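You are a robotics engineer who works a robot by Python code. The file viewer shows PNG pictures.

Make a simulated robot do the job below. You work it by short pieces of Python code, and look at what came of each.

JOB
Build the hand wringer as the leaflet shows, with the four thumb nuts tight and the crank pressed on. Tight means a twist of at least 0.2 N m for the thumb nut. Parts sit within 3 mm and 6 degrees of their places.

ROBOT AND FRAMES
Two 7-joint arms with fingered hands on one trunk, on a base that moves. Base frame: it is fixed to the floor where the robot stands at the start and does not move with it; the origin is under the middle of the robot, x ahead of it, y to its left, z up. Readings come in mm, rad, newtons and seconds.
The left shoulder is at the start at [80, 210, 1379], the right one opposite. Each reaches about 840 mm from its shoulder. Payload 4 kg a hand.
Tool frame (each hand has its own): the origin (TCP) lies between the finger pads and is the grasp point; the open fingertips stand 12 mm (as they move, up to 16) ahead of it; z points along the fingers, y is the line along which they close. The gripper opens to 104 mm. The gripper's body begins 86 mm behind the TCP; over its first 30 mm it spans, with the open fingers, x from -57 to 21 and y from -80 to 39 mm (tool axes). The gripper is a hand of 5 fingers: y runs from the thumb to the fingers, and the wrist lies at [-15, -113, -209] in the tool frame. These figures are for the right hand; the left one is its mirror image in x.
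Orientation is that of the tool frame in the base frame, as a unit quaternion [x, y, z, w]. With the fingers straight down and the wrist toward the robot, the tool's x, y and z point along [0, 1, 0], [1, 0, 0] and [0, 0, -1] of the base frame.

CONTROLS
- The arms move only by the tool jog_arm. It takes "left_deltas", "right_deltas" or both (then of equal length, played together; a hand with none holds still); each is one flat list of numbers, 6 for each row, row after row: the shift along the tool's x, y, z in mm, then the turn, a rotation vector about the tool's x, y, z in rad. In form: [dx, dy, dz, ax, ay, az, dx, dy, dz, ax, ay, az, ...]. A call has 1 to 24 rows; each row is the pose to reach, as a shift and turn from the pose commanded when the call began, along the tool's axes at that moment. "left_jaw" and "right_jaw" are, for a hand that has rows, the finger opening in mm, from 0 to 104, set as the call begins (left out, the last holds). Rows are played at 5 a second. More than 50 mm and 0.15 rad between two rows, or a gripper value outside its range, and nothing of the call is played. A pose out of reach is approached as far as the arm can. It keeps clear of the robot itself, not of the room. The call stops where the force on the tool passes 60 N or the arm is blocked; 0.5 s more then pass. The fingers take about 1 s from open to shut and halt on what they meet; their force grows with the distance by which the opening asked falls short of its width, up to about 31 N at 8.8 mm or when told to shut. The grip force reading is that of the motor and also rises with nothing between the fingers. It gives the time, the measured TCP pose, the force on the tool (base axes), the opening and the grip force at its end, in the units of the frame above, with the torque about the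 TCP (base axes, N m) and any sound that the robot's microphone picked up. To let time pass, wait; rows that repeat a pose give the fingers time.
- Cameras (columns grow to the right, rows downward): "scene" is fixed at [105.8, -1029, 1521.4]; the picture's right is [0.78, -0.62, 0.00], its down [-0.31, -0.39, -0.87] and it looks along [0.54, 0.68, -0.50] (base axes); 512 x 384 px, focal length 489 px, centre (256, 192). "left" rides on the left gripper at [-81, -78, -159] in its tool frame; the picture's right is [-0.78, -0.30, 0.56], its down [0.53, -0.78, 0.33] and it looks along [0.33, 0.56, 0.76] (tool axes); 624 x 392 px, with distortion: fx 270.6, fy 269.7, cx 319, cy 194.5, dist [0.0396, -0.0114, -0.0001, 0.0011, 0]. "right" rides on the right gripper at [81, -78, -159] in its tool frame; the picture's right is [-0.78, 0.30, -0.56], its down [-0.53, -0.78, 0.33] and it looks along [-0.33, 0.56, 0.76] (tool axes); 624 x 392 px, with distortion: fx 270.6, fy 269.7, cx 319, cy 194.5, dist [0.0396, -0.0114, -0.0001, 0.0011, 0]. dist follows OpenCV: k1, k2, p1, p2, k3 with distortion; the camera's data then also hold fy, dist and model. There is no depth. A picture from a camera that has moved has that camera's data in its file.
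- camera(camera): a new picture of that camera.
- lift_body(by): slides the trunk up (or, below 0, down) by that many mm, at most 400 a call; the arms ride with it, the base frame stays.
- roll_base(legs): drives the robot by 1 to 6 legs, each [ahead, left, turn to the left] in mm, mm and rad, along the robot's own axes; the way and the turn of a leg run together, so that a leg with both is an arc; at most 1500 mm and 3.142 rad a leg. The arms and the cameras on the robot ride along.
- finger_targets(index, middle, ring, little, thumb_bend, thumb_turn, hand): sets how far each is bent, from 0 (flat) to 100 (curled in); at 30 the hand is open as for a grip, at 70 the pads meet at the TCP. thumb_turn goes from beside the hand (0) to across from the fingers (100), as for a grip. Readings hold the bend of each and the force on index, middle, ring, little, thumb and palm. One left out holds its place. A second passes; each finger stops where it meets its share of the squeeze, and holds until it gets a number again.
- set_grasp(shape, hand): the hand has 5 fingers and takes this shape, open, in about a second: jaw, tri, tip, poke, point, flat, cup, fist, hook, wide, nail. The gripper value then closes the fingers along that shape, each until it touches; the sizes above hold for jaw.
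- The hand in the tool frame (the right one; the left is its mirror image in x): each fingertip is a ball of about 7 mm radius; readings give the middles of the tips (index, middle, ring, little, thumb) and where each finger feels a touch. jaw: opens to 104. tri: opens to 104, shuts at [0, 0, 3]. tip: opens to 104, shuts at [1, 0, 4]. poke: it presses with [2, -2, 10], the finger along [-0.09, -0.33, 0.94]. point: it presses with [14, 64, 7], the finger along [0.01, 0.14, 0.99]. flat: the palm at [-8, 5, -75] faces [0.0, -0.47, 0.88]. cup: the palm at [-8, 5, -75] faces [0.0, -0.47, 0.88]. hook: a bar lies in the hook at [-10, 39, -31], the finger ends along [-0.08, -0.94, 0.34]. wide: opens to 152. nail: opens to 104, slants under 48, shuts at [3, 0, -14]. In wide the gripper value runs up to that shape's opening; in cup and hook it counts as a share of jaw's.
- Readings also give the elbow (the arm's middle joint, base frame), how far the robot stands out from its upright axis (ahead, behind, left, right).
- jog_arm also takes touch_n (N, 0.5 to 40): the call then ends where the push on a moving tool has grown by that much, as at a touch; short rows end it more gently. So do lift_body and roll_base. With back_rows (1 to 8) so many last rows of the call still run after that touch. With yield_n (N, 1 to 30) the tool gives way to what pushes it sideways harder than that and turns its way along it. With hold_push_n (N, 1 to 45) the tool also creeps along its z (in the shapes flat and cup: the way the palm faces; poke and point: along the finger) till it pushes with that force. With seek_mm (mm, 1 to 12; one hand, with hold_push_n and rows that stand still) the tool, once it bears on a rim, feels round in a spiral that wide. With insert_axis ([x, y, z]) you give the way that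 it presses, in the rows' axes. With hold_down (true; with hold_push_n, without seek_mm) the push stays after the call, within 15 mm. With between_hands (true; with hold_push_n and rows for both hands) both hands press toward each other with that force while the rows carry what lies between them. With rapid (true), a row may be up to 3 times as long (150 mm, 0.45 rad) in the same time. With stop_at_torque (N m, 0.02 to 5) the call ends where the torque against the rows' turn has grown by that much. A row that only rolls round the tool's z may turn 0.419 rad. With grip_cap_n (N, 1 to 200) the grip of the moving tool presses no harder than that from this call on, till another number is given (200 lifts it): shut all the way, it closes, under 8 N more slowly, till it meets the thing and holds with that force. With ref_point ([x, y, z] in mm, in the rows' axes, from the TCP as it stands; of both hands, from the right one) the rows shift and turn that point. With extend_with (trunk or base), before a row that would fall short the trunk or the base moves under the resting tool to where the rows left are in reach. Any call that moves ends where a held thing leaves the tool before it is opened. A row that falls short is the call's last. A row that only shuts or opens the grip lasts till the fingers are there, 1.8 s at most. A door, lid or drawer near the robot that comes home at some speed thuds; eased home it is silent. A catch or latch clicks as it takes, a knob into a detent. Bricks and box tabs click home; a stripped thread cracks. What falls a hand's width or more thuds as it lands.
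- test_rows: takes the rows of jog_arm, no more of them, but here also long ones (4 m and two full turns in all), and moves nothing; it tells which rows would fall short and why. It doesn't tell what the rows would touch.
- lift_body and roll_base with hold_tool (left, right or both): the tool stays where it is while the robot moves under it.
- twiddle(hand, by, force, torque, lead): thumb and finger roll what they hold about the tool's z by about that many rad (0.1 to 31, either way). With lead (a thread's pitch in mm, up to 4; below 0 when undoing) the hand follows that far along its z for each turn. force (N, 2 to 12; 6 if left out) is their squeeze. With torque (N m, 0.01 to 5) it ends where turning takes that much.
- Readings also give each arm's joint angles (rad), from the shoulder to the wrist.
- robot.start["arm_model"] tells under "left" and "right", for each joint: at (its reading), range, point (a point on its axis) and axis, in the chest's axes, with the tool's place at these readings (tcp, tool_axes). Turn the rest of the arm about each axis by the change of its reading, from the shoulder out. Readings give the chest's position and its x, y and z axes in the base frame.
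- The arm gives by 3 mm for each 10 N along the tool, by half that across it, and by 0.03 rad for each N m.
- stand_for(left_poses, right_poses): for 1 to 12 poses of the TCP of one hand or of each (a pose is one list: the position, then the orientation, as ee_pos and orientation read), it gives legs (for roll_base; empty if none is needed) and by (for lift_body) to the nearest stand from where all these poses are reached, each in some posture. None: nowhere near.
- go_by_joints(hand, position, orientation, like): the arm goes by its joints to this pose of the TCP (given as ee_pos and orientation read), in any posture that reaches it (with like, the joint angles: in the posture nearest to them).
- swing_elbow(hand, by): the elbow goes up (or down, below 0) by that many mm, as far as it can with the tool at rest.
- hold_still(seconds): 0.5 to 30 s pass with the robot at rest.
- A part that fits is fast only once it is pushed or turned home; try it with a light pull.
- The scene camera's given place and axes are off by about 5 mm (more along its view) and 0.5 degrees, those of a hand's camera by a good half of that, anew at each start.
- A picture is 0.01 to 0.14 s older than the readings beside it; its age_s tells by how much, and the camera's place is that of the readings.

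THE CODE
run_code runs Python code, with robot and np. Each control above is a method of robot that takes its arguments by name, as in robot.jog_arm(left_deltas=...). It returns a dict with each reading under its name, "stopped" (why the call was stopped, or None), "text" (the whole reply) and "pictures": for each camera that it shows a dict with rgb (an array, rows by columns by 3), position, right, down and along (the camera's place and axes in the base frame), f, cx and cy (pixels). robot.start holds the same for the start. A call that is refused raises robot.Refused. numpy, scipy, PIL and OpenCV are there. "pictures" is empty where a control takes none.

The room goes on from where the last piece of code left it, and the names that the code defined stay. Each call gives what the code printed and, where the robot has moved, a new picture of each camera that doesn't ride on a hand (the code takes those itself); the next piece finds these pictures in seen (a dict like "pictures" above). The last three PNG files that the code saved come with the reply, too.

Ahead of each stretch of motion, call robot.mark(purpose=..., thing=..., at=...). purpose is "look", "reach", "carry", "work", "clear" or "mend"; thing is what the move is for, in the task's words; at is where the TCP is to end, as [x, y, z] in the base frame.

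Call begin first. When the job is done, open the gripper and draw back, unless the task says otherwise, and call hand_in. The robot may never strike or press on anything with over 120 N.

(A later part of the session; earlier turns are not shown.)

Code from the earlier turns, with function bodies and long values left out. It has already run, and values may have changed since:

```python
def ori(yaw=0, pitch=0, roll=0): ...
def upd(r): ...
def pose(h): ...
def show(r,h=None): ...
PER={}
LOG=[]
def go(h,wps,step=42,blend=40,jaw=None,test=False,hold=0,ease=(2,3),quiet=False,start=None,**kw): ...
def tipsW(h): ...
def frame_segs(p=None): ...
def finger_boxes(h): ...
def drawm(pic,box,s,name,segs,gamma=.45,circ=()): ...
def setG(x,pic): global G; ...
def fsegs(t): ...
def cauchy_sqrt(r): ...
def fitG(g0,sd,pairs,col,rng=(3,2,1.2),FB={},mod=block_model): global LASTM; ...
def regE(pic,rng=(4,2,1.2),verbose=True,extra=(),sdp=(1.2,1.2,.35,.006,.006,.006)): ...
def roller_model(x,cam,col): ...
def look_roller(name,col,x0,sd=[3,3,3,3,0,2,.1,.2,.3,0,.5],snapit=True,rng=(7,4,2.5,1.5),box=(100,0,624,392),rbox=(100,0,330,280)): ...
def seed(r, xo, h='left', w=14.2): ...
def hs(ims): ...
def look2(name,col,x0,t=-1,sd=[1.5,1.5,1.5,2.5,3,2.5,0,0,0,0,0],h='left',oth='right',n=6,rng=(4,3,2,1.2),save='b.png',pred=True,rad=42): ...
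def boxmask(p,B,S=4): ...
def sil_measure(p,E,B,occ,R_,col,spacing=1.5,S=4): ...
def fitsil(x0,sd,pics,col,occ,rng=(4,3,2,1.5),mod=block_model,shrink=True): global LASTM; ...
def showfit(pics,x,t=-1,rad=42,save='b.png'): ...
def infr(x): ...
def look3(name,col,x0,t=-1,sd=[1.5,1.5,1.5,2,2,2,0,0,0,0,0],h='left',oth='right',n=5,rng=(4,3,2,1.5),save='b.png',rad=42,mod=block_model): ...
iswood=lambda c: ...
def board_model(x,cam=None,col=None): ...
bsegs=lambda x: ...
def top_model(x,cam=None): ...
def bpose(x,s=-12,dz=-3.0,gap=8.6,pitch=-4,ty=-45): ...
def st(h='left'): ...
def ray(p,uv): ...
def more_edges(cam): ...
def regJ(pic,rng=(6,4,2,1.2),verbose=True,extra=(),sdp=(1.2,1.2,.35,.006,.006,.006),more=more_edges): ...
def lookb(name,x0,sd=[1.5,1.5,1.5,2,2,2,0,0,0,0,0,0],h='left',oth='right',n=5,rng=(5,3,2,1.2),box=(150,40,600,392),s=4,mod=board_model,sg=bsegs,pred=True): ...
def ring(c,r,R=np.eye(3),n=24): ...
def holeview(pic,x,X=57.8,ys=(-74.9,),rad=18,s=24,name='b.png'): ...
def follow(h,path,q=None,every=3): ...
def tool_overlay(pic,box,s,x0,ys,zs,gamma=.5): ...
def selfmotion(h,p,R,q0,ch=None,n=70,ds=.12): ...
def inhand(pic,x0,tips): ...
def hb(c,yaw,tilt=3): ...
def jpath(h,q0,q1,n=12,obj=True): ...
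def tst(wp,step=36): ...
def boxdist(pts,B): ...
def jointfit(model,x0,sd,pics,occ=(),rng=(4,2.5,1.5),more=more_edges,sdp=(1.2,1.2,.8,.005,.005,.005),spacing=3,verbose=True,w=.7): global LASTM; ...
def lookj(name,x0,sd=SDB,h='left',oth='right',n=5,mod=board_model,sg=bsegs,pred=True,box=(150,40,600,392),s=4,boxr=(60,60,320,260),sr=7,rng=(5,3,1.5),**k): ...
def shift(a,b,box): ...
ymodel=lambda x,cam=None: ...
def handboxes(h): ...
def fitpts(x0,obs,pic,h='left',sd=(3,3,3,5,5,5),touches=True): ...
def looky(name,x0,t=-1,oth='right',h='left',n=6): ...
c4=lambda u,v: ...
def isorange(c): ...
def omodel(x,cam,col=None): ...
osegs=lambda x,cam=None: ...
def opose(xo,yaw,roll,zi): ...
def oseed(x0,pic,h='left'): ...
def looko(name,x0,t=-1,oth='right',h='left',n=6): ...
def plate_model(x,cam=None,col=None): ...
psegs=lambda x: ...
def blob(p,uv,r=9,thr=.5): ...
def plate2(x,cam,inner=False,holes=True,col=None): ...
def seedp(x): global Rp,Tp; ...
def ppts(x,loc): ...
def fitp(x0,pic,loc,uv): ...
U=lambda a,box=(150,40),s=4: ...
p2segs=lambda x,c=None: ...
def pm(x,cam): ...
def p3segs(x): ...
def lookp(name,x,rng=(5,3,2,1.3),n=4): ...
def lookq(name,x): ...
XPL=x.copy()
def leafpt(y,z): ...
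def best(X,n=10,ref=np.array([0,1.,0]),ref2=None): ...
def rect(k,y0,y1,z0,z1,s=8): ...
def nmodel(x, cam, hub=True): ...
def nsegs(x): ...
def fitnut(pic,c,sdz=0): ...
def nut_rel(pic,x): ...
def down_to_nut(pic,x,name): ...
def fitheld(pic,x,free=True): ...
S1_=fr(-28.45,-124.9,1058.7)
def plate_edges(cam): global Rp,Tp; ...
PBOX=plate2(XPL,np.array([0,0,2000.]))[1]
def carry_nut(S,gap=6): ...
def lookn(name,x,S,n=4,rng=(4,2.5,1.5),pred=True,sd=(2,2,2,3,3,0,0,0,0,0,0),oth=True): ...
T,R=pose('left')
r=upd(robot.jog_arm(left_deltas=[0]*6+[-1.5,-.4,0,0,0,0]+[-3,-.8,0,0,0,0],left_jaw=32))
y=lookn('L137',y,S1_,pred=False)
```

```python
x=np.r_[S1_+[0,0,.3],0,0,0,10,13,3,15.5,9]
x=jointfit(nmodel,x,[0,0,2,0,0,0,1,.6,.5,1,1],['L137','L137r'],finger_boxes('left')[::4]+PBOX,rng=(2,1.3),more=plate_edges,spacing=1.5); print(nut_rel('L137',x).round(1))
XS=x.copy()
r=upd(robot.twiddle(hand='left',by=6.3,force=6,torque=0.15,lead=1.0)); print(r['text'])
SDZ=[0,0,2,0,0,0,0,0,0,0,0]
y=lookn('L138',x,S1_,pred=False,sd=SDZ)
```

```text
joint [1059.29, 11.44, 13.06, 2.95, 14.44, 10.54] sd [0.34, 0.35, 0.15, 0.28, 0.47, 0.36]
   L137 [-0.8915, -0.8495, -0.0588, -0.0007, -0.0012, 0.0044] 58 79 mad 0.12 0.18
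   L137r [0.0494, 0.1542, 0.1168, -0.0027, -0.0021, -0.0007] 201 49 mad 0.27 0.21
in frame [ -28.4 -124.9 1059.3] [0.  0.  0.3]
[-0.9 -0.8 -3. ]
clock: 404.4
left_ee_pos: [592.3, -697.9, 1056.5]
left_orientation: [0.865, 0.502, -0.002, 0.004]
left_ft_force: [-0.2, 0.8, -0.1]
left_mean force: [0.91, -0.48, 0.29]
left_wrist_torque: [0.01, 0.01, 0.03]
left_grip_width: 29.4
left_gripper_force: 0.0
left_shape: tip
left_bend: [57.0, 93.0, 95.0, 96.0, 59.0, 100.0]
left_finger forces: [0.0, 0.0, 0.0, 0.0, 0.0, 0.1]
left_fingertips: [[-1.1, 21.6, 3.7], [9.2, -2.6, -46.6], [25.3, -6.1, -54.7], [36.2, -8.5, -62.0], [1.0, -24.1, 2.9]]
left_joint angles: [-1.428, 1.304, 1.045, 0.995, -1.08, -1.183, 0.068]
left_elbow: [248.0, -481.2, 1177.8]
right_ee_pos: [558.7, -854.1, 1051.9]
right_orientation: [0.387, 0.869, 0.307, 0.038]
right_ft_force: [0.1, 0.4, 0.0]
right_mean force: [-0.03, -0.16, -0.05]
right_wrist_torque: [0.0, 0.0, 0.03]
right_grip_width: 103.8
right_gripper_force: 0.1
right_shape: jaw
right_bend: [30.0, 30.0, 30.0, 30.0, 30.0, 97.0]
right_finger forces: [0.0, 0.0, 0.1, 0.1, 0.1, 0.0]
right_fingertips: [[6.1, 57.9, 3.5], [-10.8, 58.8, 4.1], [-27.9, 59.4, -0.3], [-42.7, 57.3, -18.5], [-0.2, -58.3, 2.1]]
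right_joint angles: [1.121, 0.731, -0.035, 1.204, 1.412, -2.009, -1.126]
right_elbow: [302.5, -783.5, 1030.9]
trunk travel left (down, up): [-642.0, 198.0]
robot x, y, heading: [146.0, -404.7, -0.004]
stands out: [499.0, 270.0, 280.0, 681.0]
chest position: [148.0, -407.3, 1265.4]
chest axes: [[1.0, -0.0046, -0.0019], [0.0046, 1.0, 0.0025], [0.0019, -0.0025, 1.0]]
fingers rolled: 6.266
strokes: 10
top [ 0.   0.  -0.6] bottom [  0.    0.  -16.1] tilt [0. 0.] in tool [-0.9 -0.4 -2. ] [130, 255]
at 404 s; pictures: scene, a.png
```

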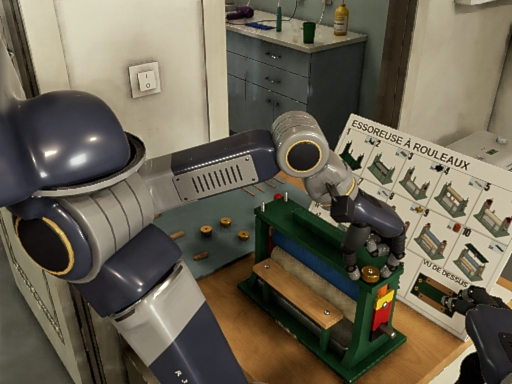

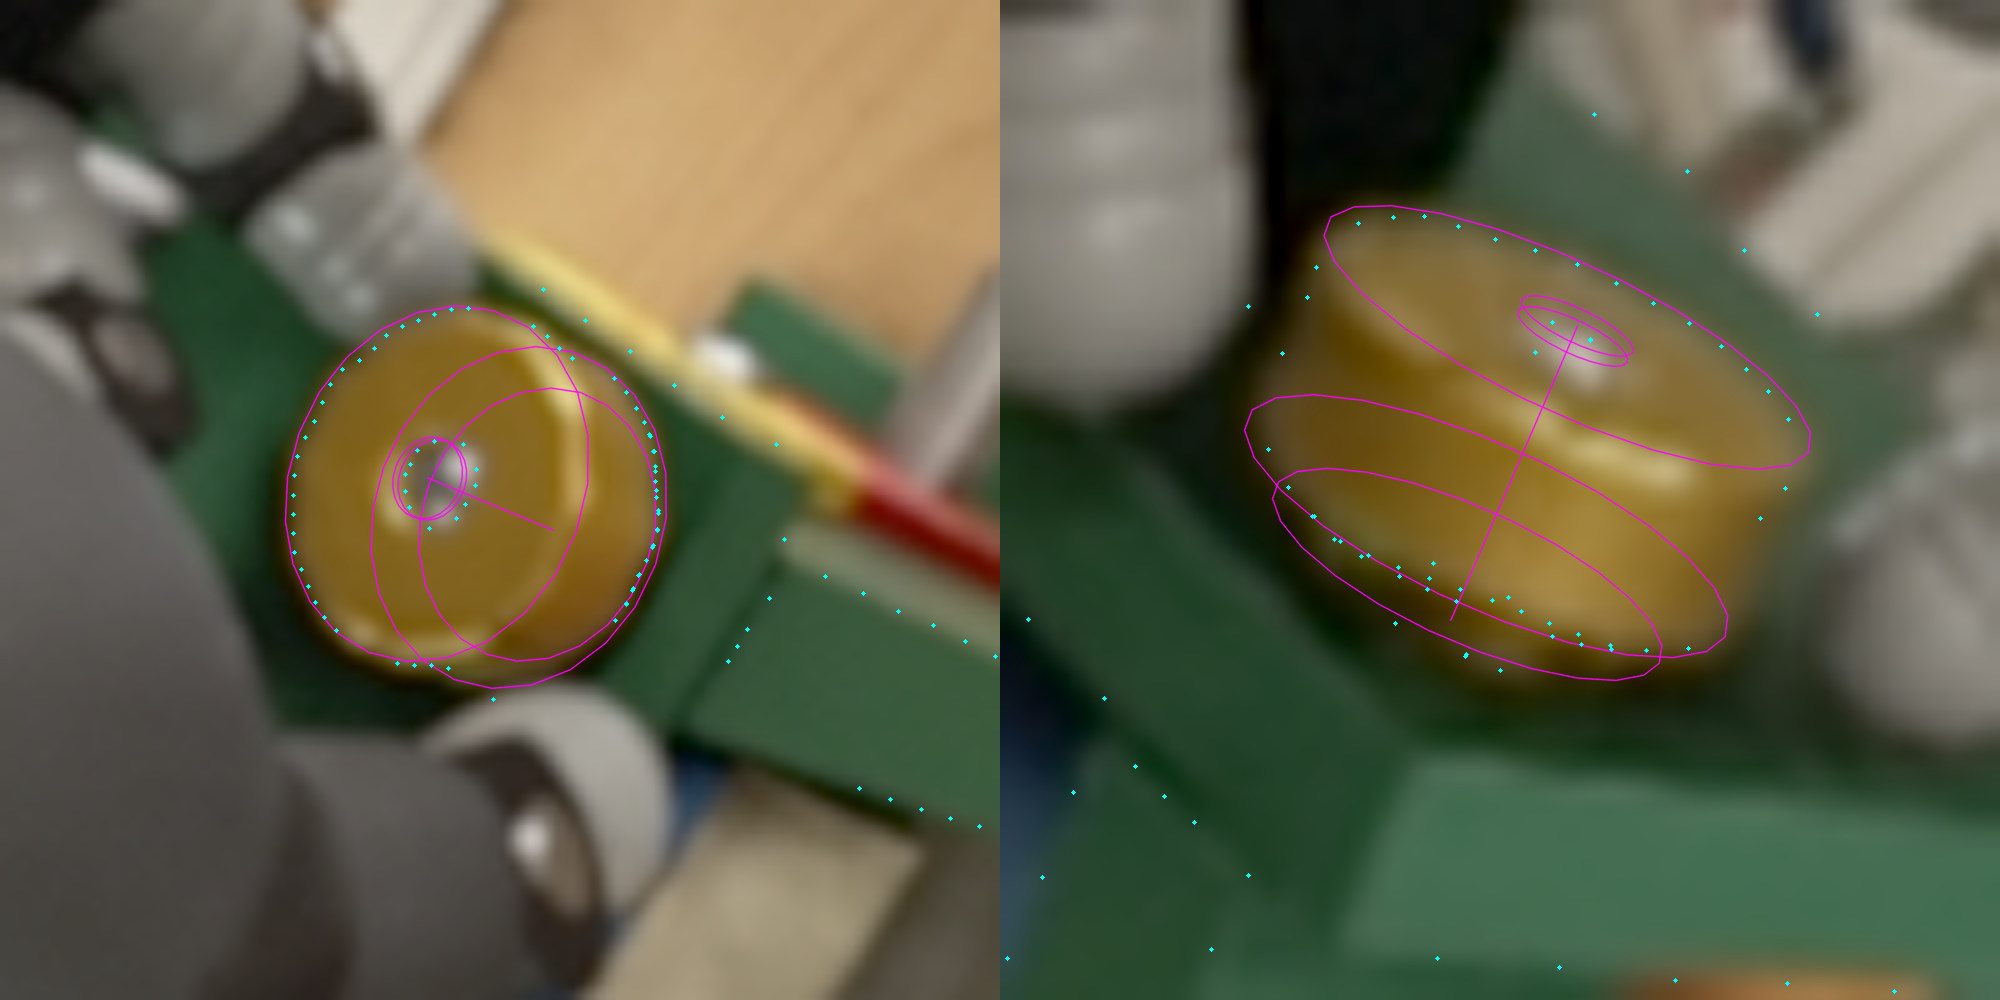

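```python
def tw(**k):
    r=upd(robot.twiddle(hand='left',**k)); LOG.append(r['text'])
    for l in r['text'].split('\n'):
        if not l.startswith(('right_','trunk','robot x','stands','chest','left_joint','left_elbow','left_shape')): print(' ',l)
    print('stopped',r['stopped']); return r
r=tw(by=19,force=8,torque=0.3,lead=1.2)
y=lookn('L139',y,S1_,pred=False,sd=SDZ)
```

```text
clock: 494.6
  left_ee_pos: [570.1, -709.7, 1041.5]
  left_orientation: [0.905, 0.425, -0.014, 0.018]
  left_ft_force: [-0.5, 0.4, 0.8]
  left_mean force: [-0.27, -0.15, 0.09]
  left_wrist_torque: [-0.01, -0.01, 0.03]
  left_grip_width: 35.6
  left_gripper_force: 0.1
  left_bend: [56.0, 93.0, 95.0, 96.0, 57.0, 100.0]
  left_finger forces: [0.1, 0.0, 0.1, 0.1, 0.0, 0.0]
  left_fingertips: [[-0.2, 24.2, 3.6], [9.3, -4.6, -47.0], [25.2, -7.3, -55.7], [36.2, -8.5, -62.0], [0.1, -24.9, 2.2]]
  fingers rolled: 17.349
  strokes: 27
  stopped: it turns too hard, or the strokes slip, at about 0.15 N m
stopped it turns too hard, or the strokes slip, at about 0.15 N m
noise 4.57
top [ 0.   0.  -2.3] bottom [  0.    0.  -17.8] tilt [0. 0.] in tool [ 20.7  11.2 -15.9] [86, 231]
at 495 s; pictures: scene, a.png
```

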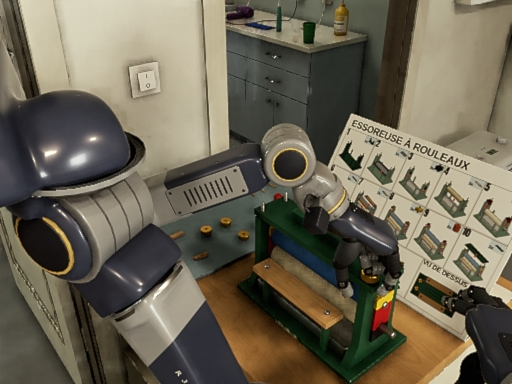

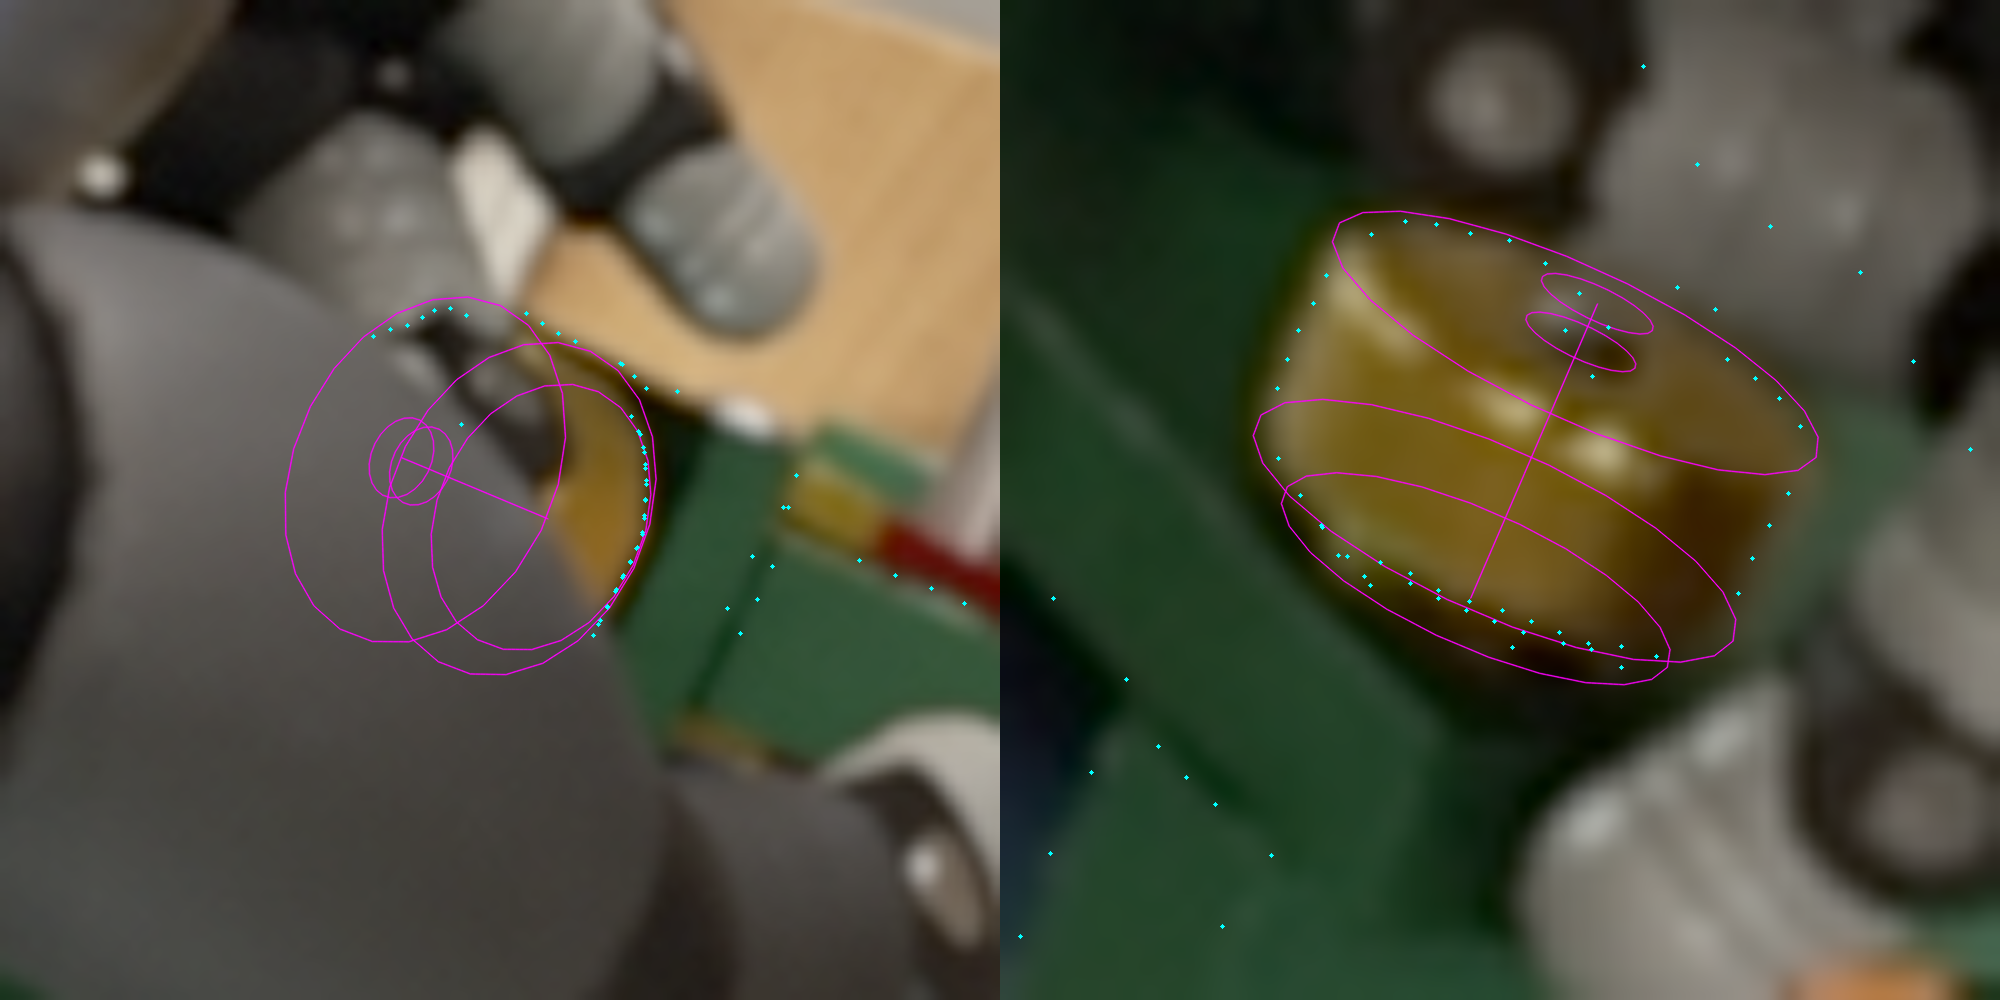

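```python
print(LOG[-1]); print(PER['L139'].round(4),PER['L139r'].round(4),PER['L138r'].round(4))
drawm('L139',(150,40,624,392),4,'a.png',p3segs(XPL)+frame_segs(),gamma=.6)
drawm('L139r',(60,20,340,270),7,'b.png',p3segs(XPL)+frame_segs(),gamma=.6); print(tipsW('left').round(1),[infr(np.r_[t,0,0,0]) for t in tipsW('left')])
```

```text
clock: 494.6
left_ee_pos: [570.1, -709.7, 1041.5]
left_orientation: [0.905, 0.425, -0.014, 0.018]
left_ft_force: [-0.5, 0.4, 0.8]
left_mean force: [-0.27, -0.15, 0.09]
left_wrist_torque: [-0.01, -0.01, 0.03]
left_grip_width: 35.6
left_gripper_force: 0.1
left_shape: tip
left_bend: [56.0, 93.0, 95.0, 96.0, 57.0, 100.0]
left_finger forces: [0.1, 0.0, 0.1, 0.1, 0.0, 0.0]
left_fingertips: [[-0.2, 24.2, 3.6], [9.3, -4.6, -47.0], [25.2, -7.3, -55.7], [36.2, -8.5, -62.0], [0.1, -24.9, 2.2]]
left_joint angles: [-1.395, 1.154, 0.843, 1.075, -0.733, -1.251, -0.052]
left_elbow: [259.8, -460.5, 1133.4]
right_ee_pos: [558.7, -854.1, 1051.9]
right_orientation: [0.387, 0.869, 0.307, 0.038]
right_ft_force: [-0.1, 0.2, 0.2]
right_mean force: [0.19, 0.05, 0.09]
right_wrist_torque: [0.02, -0.02, -0.02]
right_grip_width: 103.8
right_gripper_force: 0.0
right_shape: jaw
right_bend: [30.0, 30.0, 30.0, 30.0, 30.0, 97.0]
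right_finger forces: [0.1, 0.0, 0.0, 0.1, 0.1, 0.0]
right_fingertips: [[6.1, 57.9, 3.5], [-10.8, 58.8, 4.1], [-27.9, 59.4, -0.3], [-42.7, 57.3, -18.5], [-0.2, -58.3, 2.1]]
right_joint angles: [1.121, 0.731, -0.035, 1.204, 1.412, -2.009, -1.126]
right_elbow: [302.5, -783.5, 1030.9]
trunk travel left (down, up): [-642.0, 198.0]
robot x, y, heading: [146.0, -404.7, -0.004]
stands out: [488.0, 270.0, 285.0, 681.0]
chest position: [148.0, -407.2, 1265.4]
chest axes: [[1.0, -0.0046, -0.0018], [0.0046, 1.0, 0.0025], [0.0018, -0.0025, 1.0]]
fingers rolled: 17.349
strokes: 27
stopped: it turns too hard, or the strokes slip, at about 0.15 N m
[ 0.1751 -0.9131 -0.1417  0.002   0.0016 -0.0015] [-0.08    0.0275 -0.0495 -0.003  -0.0027  0.0005] [-0.1287 -0.1191  0.0212 -0.0028 -0.0028  0.0002]
in frame [ -31.1 -151.7 1038.4] [0.  0.  0.3]
in frame [ -46.8 -123.9 1088. ] [0.  0.  0.3]
in frame [ -38.7 -109.5 1096. ] [0.  0.  0.3]
in frame [ -32.6 -100.  1101.8] [0.  0.  0.3]
in frame [ -68.8 -120.3 1038.8] [0.  0.  0.3]
[[ 588.6 -725.5 1038.4]
 [ 573.  -697.5 1088. ]
 [ 581.1 -683.2 1096. ]
 [ 587.3 -673.7 1101.8]
 [ 551.  -693.8 1038.8]] [None, None, None, None, None]
at 495 s; pictures: a.png, b.png
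```

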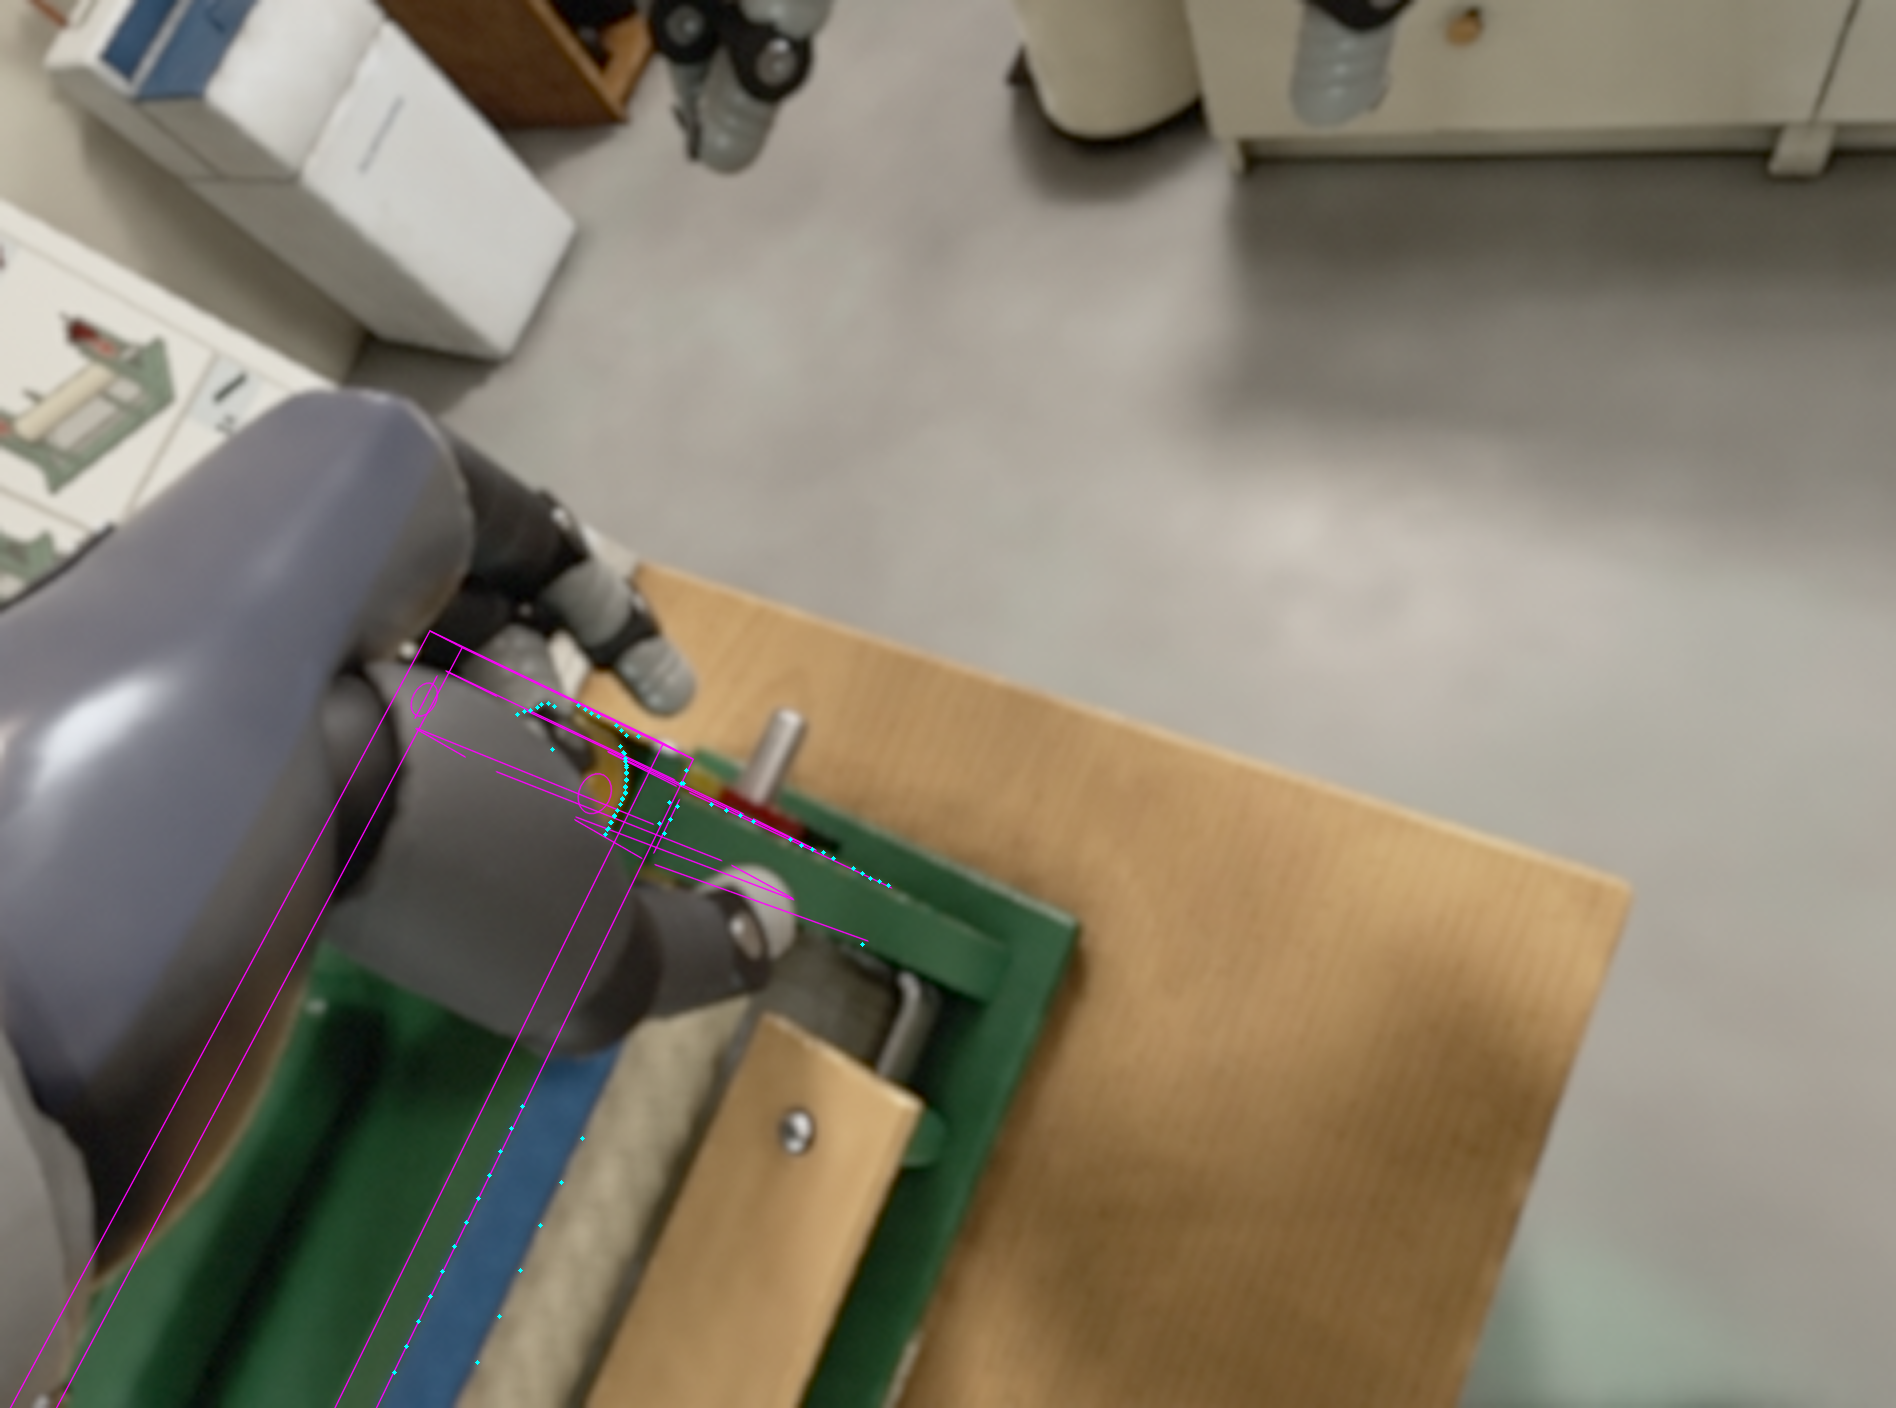

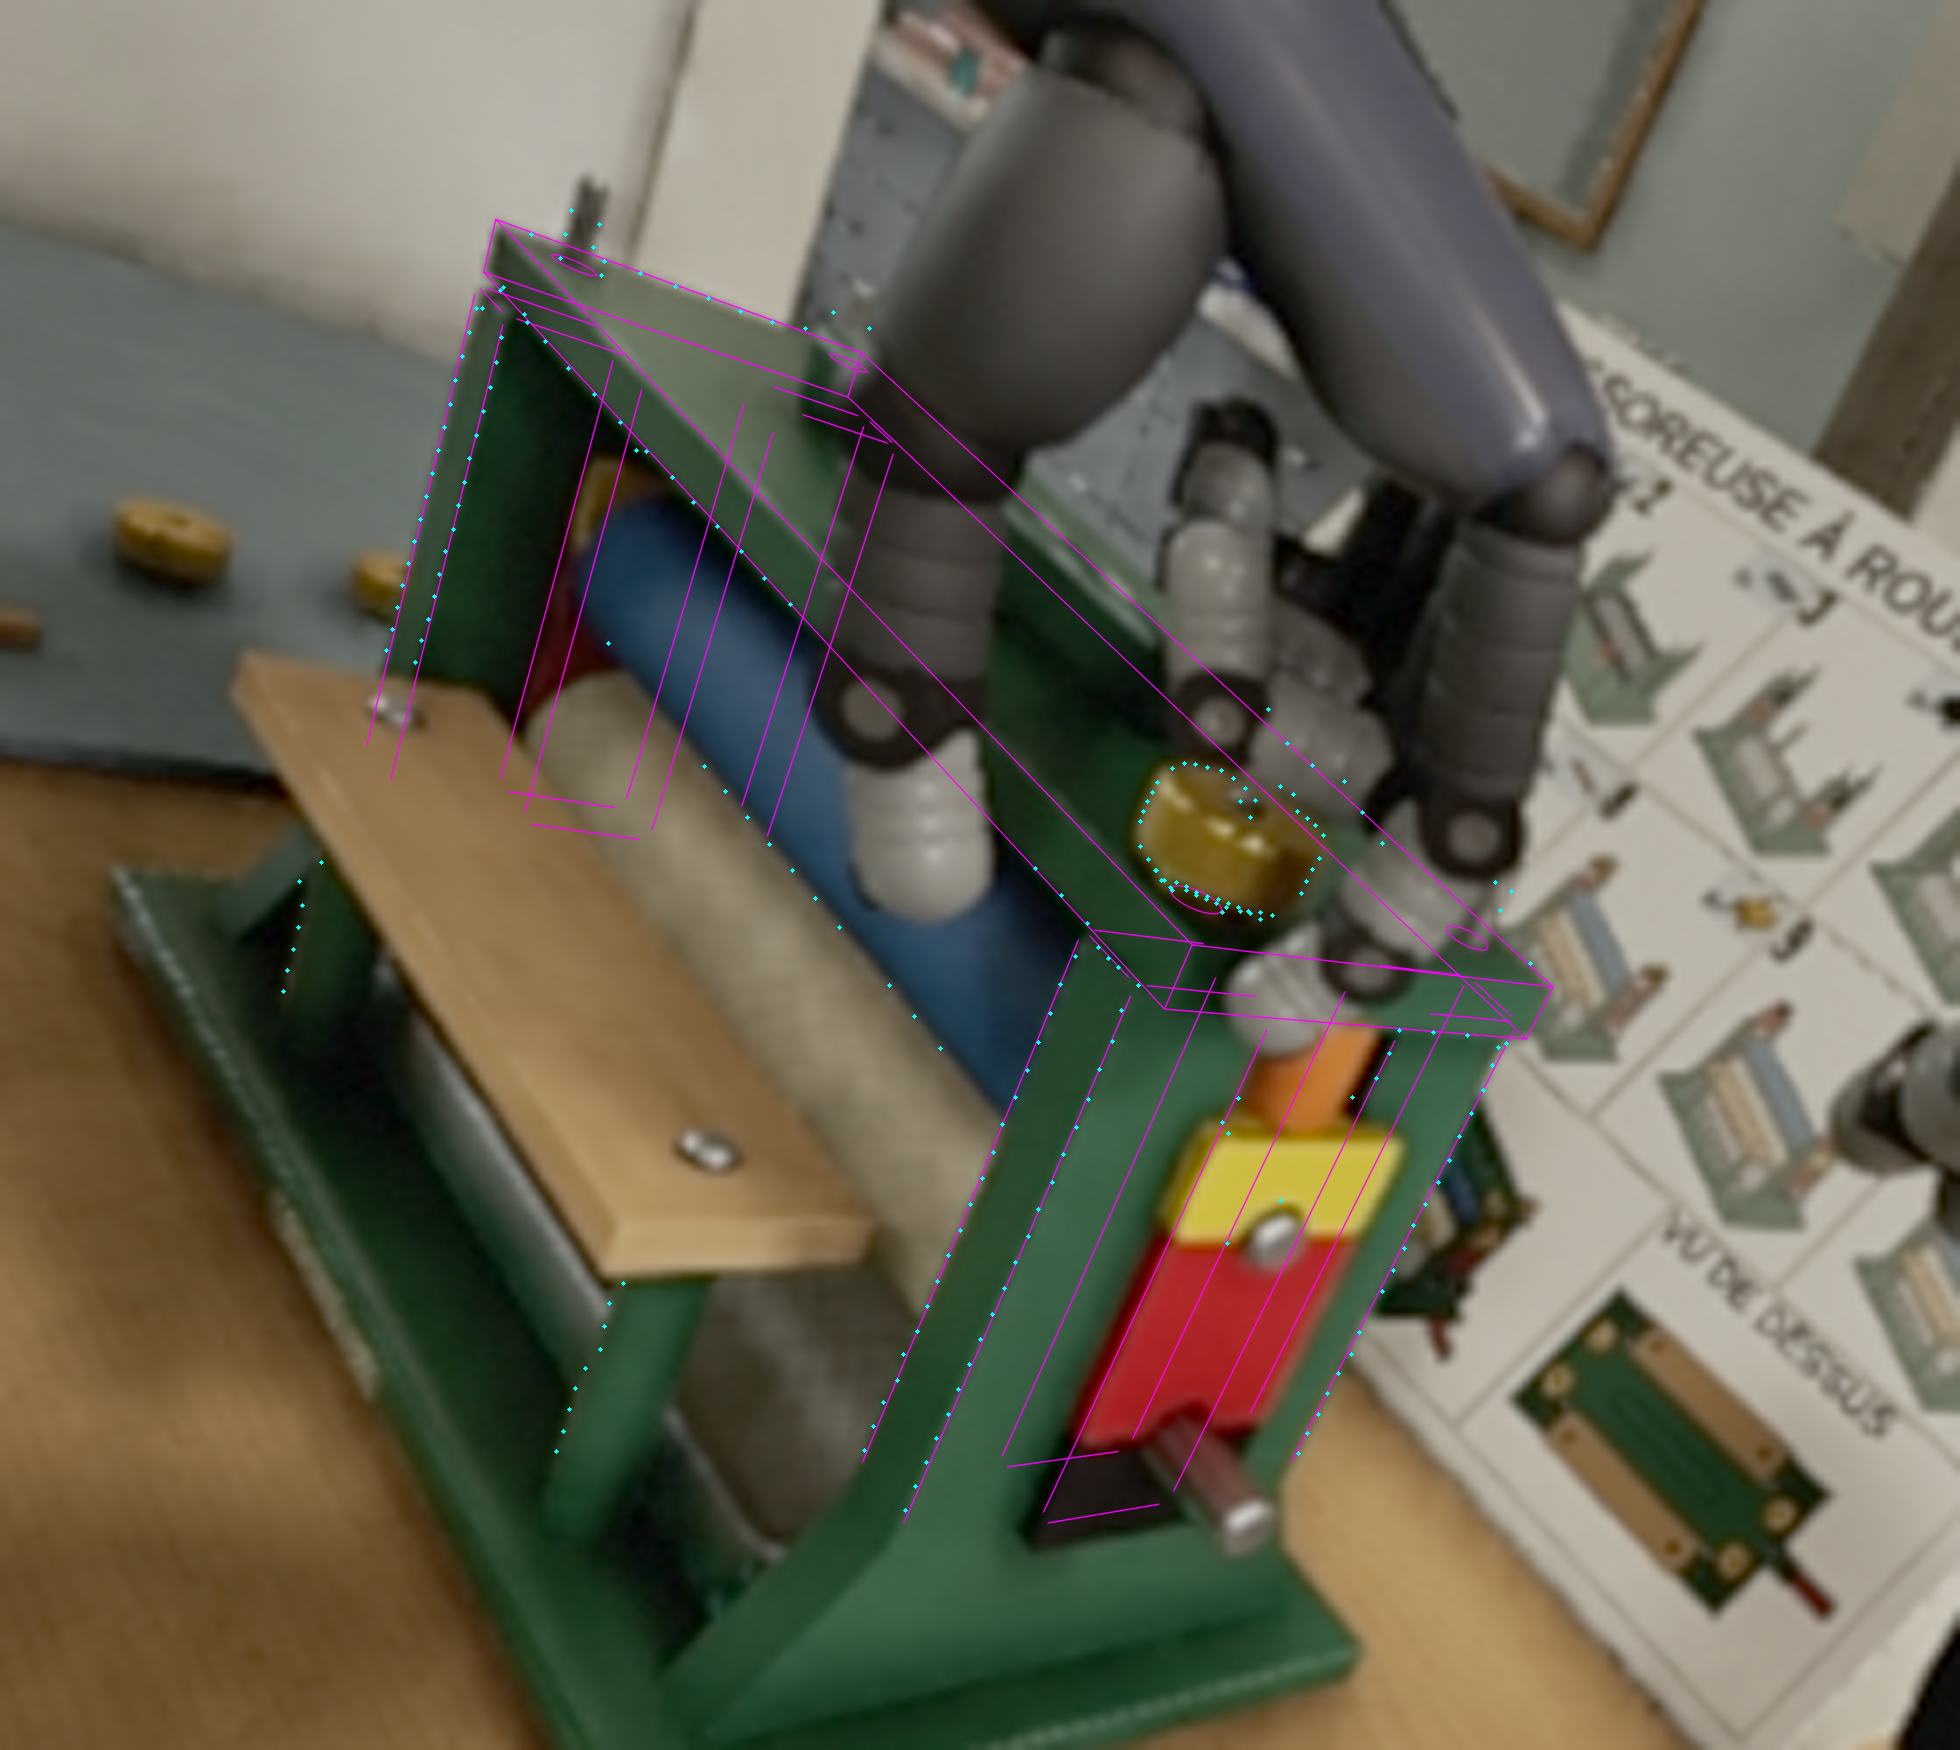

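```python
robot.mark(purpose='mend',thing='thumb nut',at=(S1_+[0,0,-4]).round().tolist())
T,R=pose('left'); Rt=ori(-12); Tt=np.r_[S1_[:2],1054.6]+[0.6,0.8,0]
r=go('left',[(T+[-2,-2,32],R,10),(Tt+[0,0,20],Rt,10),(Tt,Rt)],step=10,jaw=40,ease=(1,2),touch_n=4); print(r['left_fingertips'])
y=lookn('L140',y,S1_,pred=False,sd=SDZ)
```

```text
t 499.3 stopped: None
  left pos [590.8, -698.4, 1054.5] F [0.2, 0.1, 0.2] T [0.0, -0.01, -0.02] w 40.3 gf 0.1 ff [0.0, 0.0, 0.0, 0.0, 0.1, 0.1] elbow [271.2, -471.6, 1152.4]
  err [-1.1 -0.5 -0.1] [-0.07  0.09 -0.02]
[[1.0, 26.3, 3.8], [9.3, -4.6, -47.0], [25.2, -7.3, -55.7], [36.2, -8.5, -62.0], [-0.2, -28.6, 2.9]]
noise 3.05
noise 4.41
top [ 0.   0.  -2.1] bottom [  0.    0.  -17.6] tilt [0. 0.] in tool [-1.8 -0.1 -2. ] [161, 248]
at 499 s; pictures: scene, a.png
```

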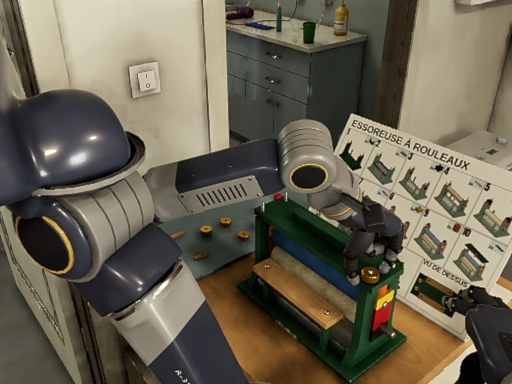

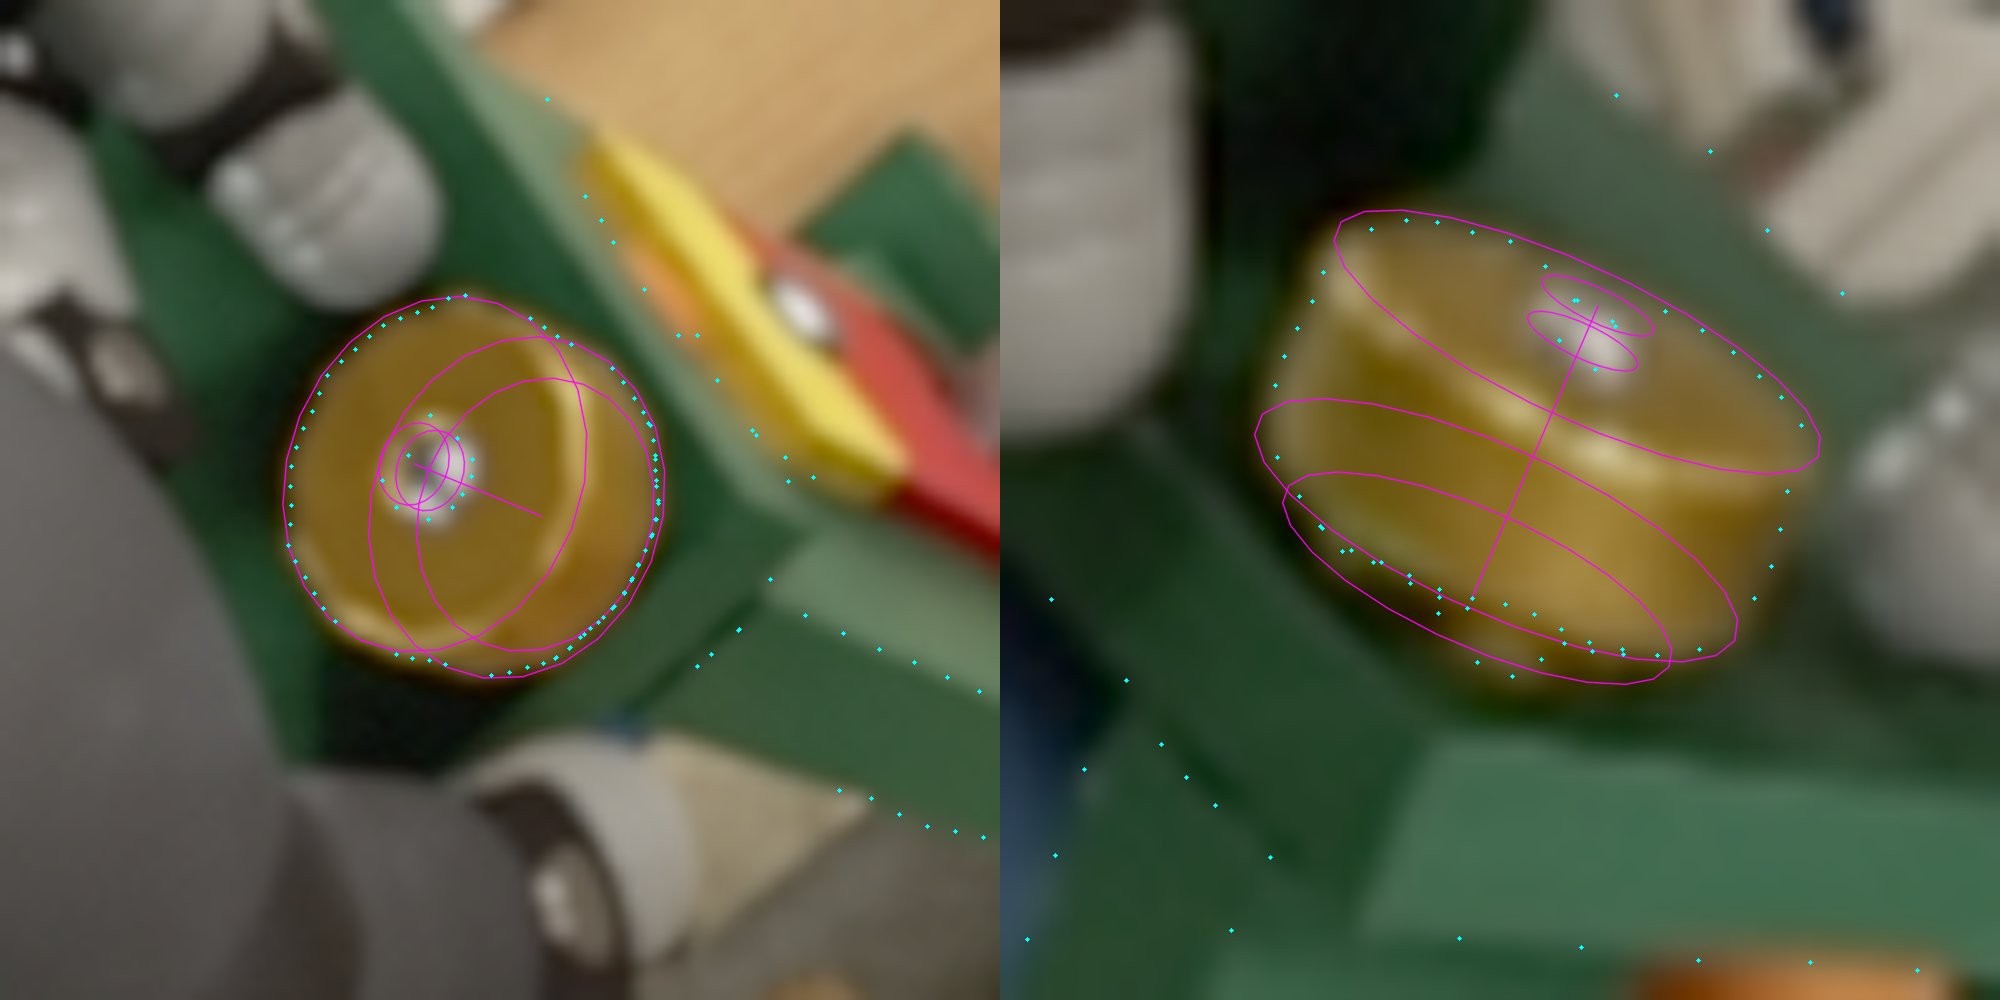

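```python
robot.mark(purpose='work',thing='thumb nut',at=(S1_+[0,0,-4]).round().tolist())
def rep(r):
    print('t',r['clock'],r['stopped'],'\n  pos',r['left_ee_pos'],'F',r['left_ft_force'],'T',r['left_wrist_torque'],'ff',r['left_finger forces'],'w',r['left_grip_width'],'yaw',round(np.degrees(np.arctan2(*pose('left')[1][[1,0],1])),1),'\n  tips',r['left_fingertips'][0],r['left_fingertips'][1],r['left_fingertips'][4],r.get('left_touch'))
    for l in r['text'].split('\n'):
        if 'sound' in l or 'heard' in l or 'micro' in l: print('  ',l)
r=upd(robot.jog_arm(left_deltas=[-1.6,0,0,0,0,0]*6,left_jaw=0,grip_cap_n=200)); rep(r)
def turn(a,stop,da=.05,ref=None):
    n=int(round(abs(a)/da)); k={} if ref is None else {'ref_point':list(map(float,ref))}
    r=upd(robot.jog_arm(left_deltas=[v for i in range(1,n+1) for v in(0,0,0,0,0,a*i/n)],stop_at_torque=stop,**k)); LOG.append(r['text']); rep(r); return r
if abs(r['left_ft_force'][0])+abs(r['left_ft_force'][1])<8:
    r=turn(.4,.3)
y=lookn('L141',y,S1_,pred=False,sd=SDZ)
```

```text
t 501.0 None 
  pos [589.7, -697.5, 1054.8] F [-0.7, 1.7, 0.4] T [-0.02, -0.07, 0.1] ff [27.8, 0.0, 0.0, 0.1, 28.6, 0.0] w 20.4 yaw -12.0 
  tips [-0.9, 18.9, 3.9] [7.7, -4.0, -53.4] [-0.9, -15.0, 2.3] [[-0.6, 14.2, 4.0], None, None, None, [-1.1, -10.4, 2.2]]
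t 503.0 None 
  pos [591.0, -700.1, 1054.3] F [-3.1, -0.4, 0.5] T [0.0, 0.0, 0.13] ff [25.0, 0.0, 0.1, 0.0, 28.0, 0.1] w 19.9 yaw -34.6 
  tips [-0.4, 17.8, 2.8] [8.1, -1.9, -59.4] [-4.8, -14.8, 2.3] [[0.3, 13.9, 2.8], None, None, None, [-3.4, -11.6, 1.7]]
noise 3.75
noise 8.4
top [ 0.   0.  -2.5] bottom [  0.   0. -18.] tilt [0. 0.] in tool [ 1.6  0.7 -2.1] [87, 234]
at 503 s; pictures: scene, a.png
```

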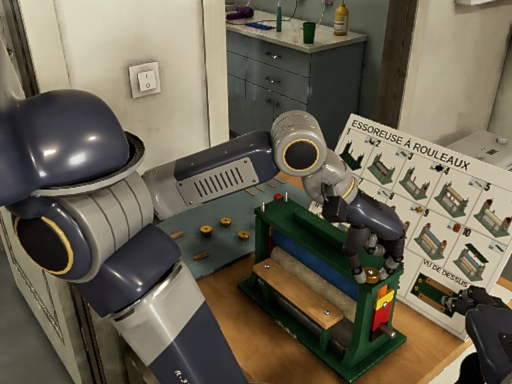

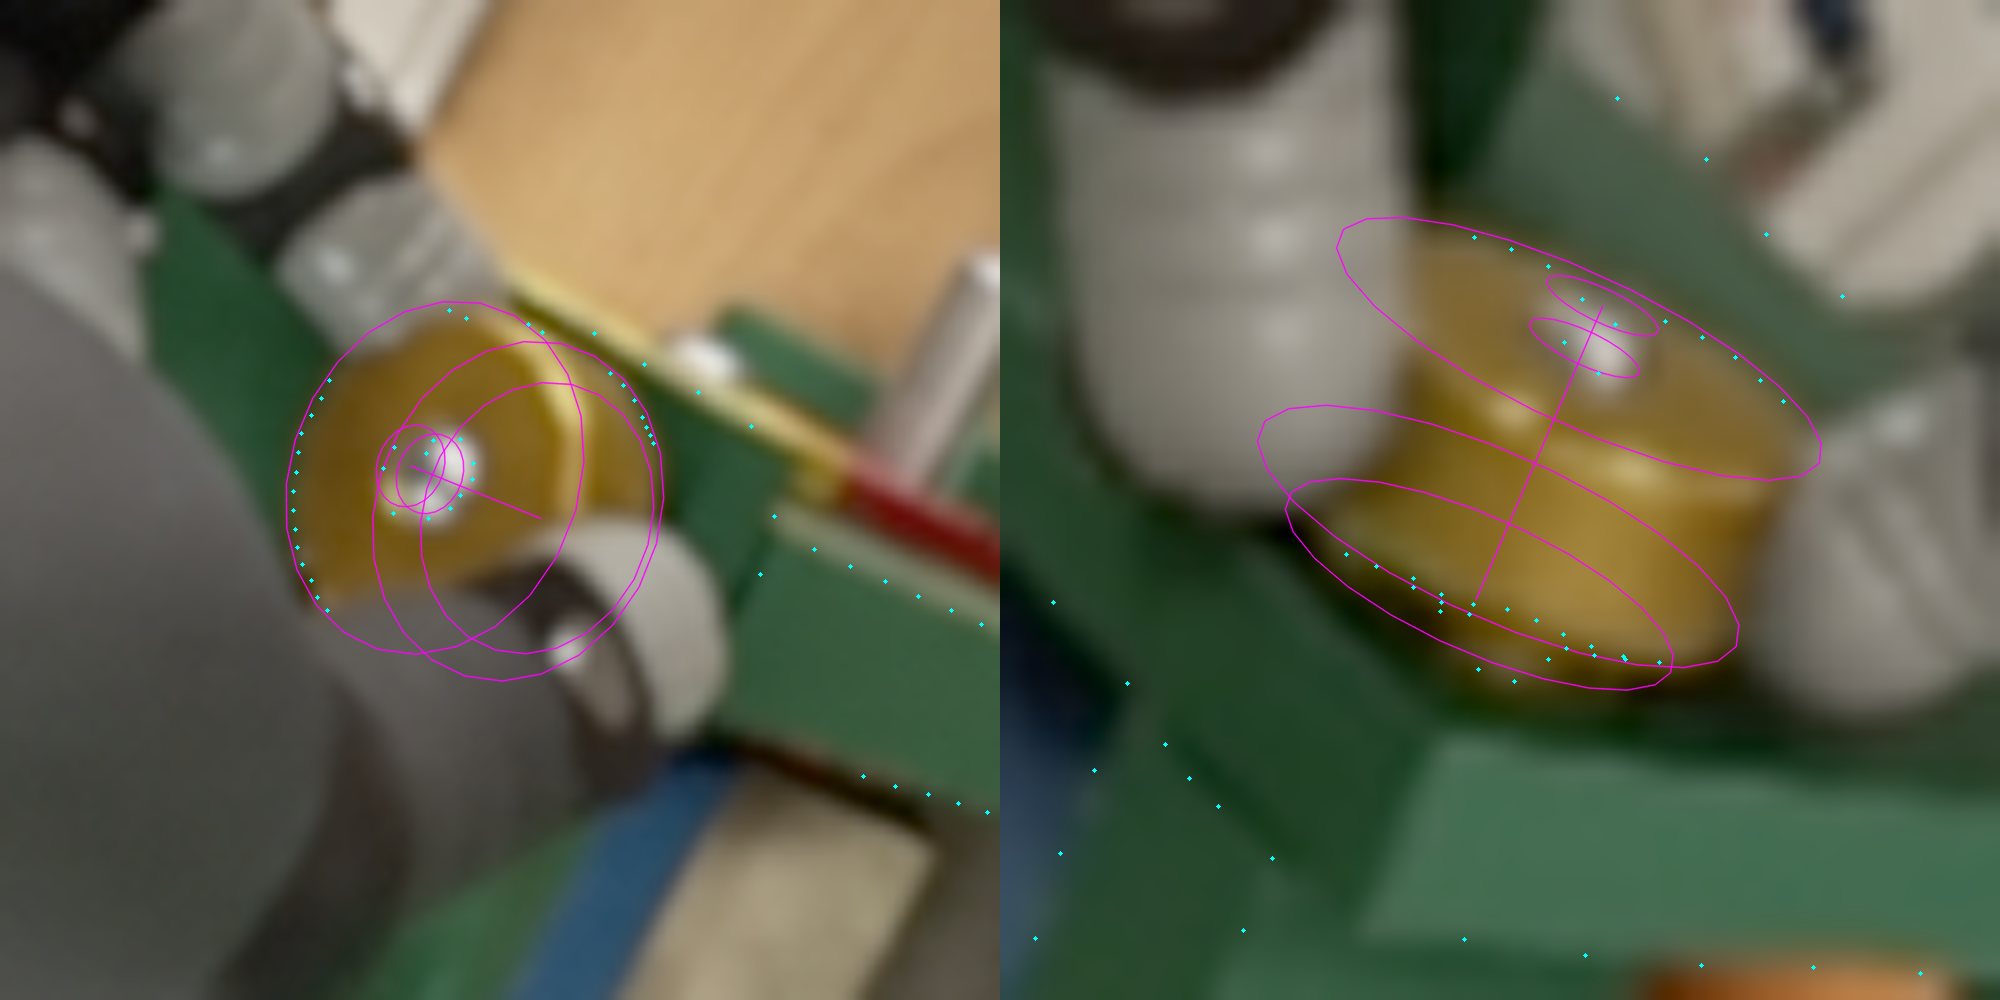

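```python
r=turn(.5,.19)
y=lookn('L142',y,S1_,pred=False,sd=SDZ)
```

```text
t 505.4 None 
  pos [580.2, -705.0, 1057.4] F [-17.0, -8.1, 2.1] T [0.03, 0.08, -0.01] ff [15.8, 0.0, 0.0, 0.0, 5.4, 0.0] w 0.1 yaw -64.2 
  tips [-2.8, 4.2, 3.3] [7.7, -4.2, -46.6] [-3.7, -6.1, 4.2] [[1.4, 2.1, 4.7], None, None, None, [1.1, -3.7, 2.0]]
top [ 0.   0.  -2.6] bottom [  0.    0.  -18.1] tilt [0. 0.] in tool [14.6 -0.1  1.6] [51, 216]
at 505 s; pictures: scene, a.png
```

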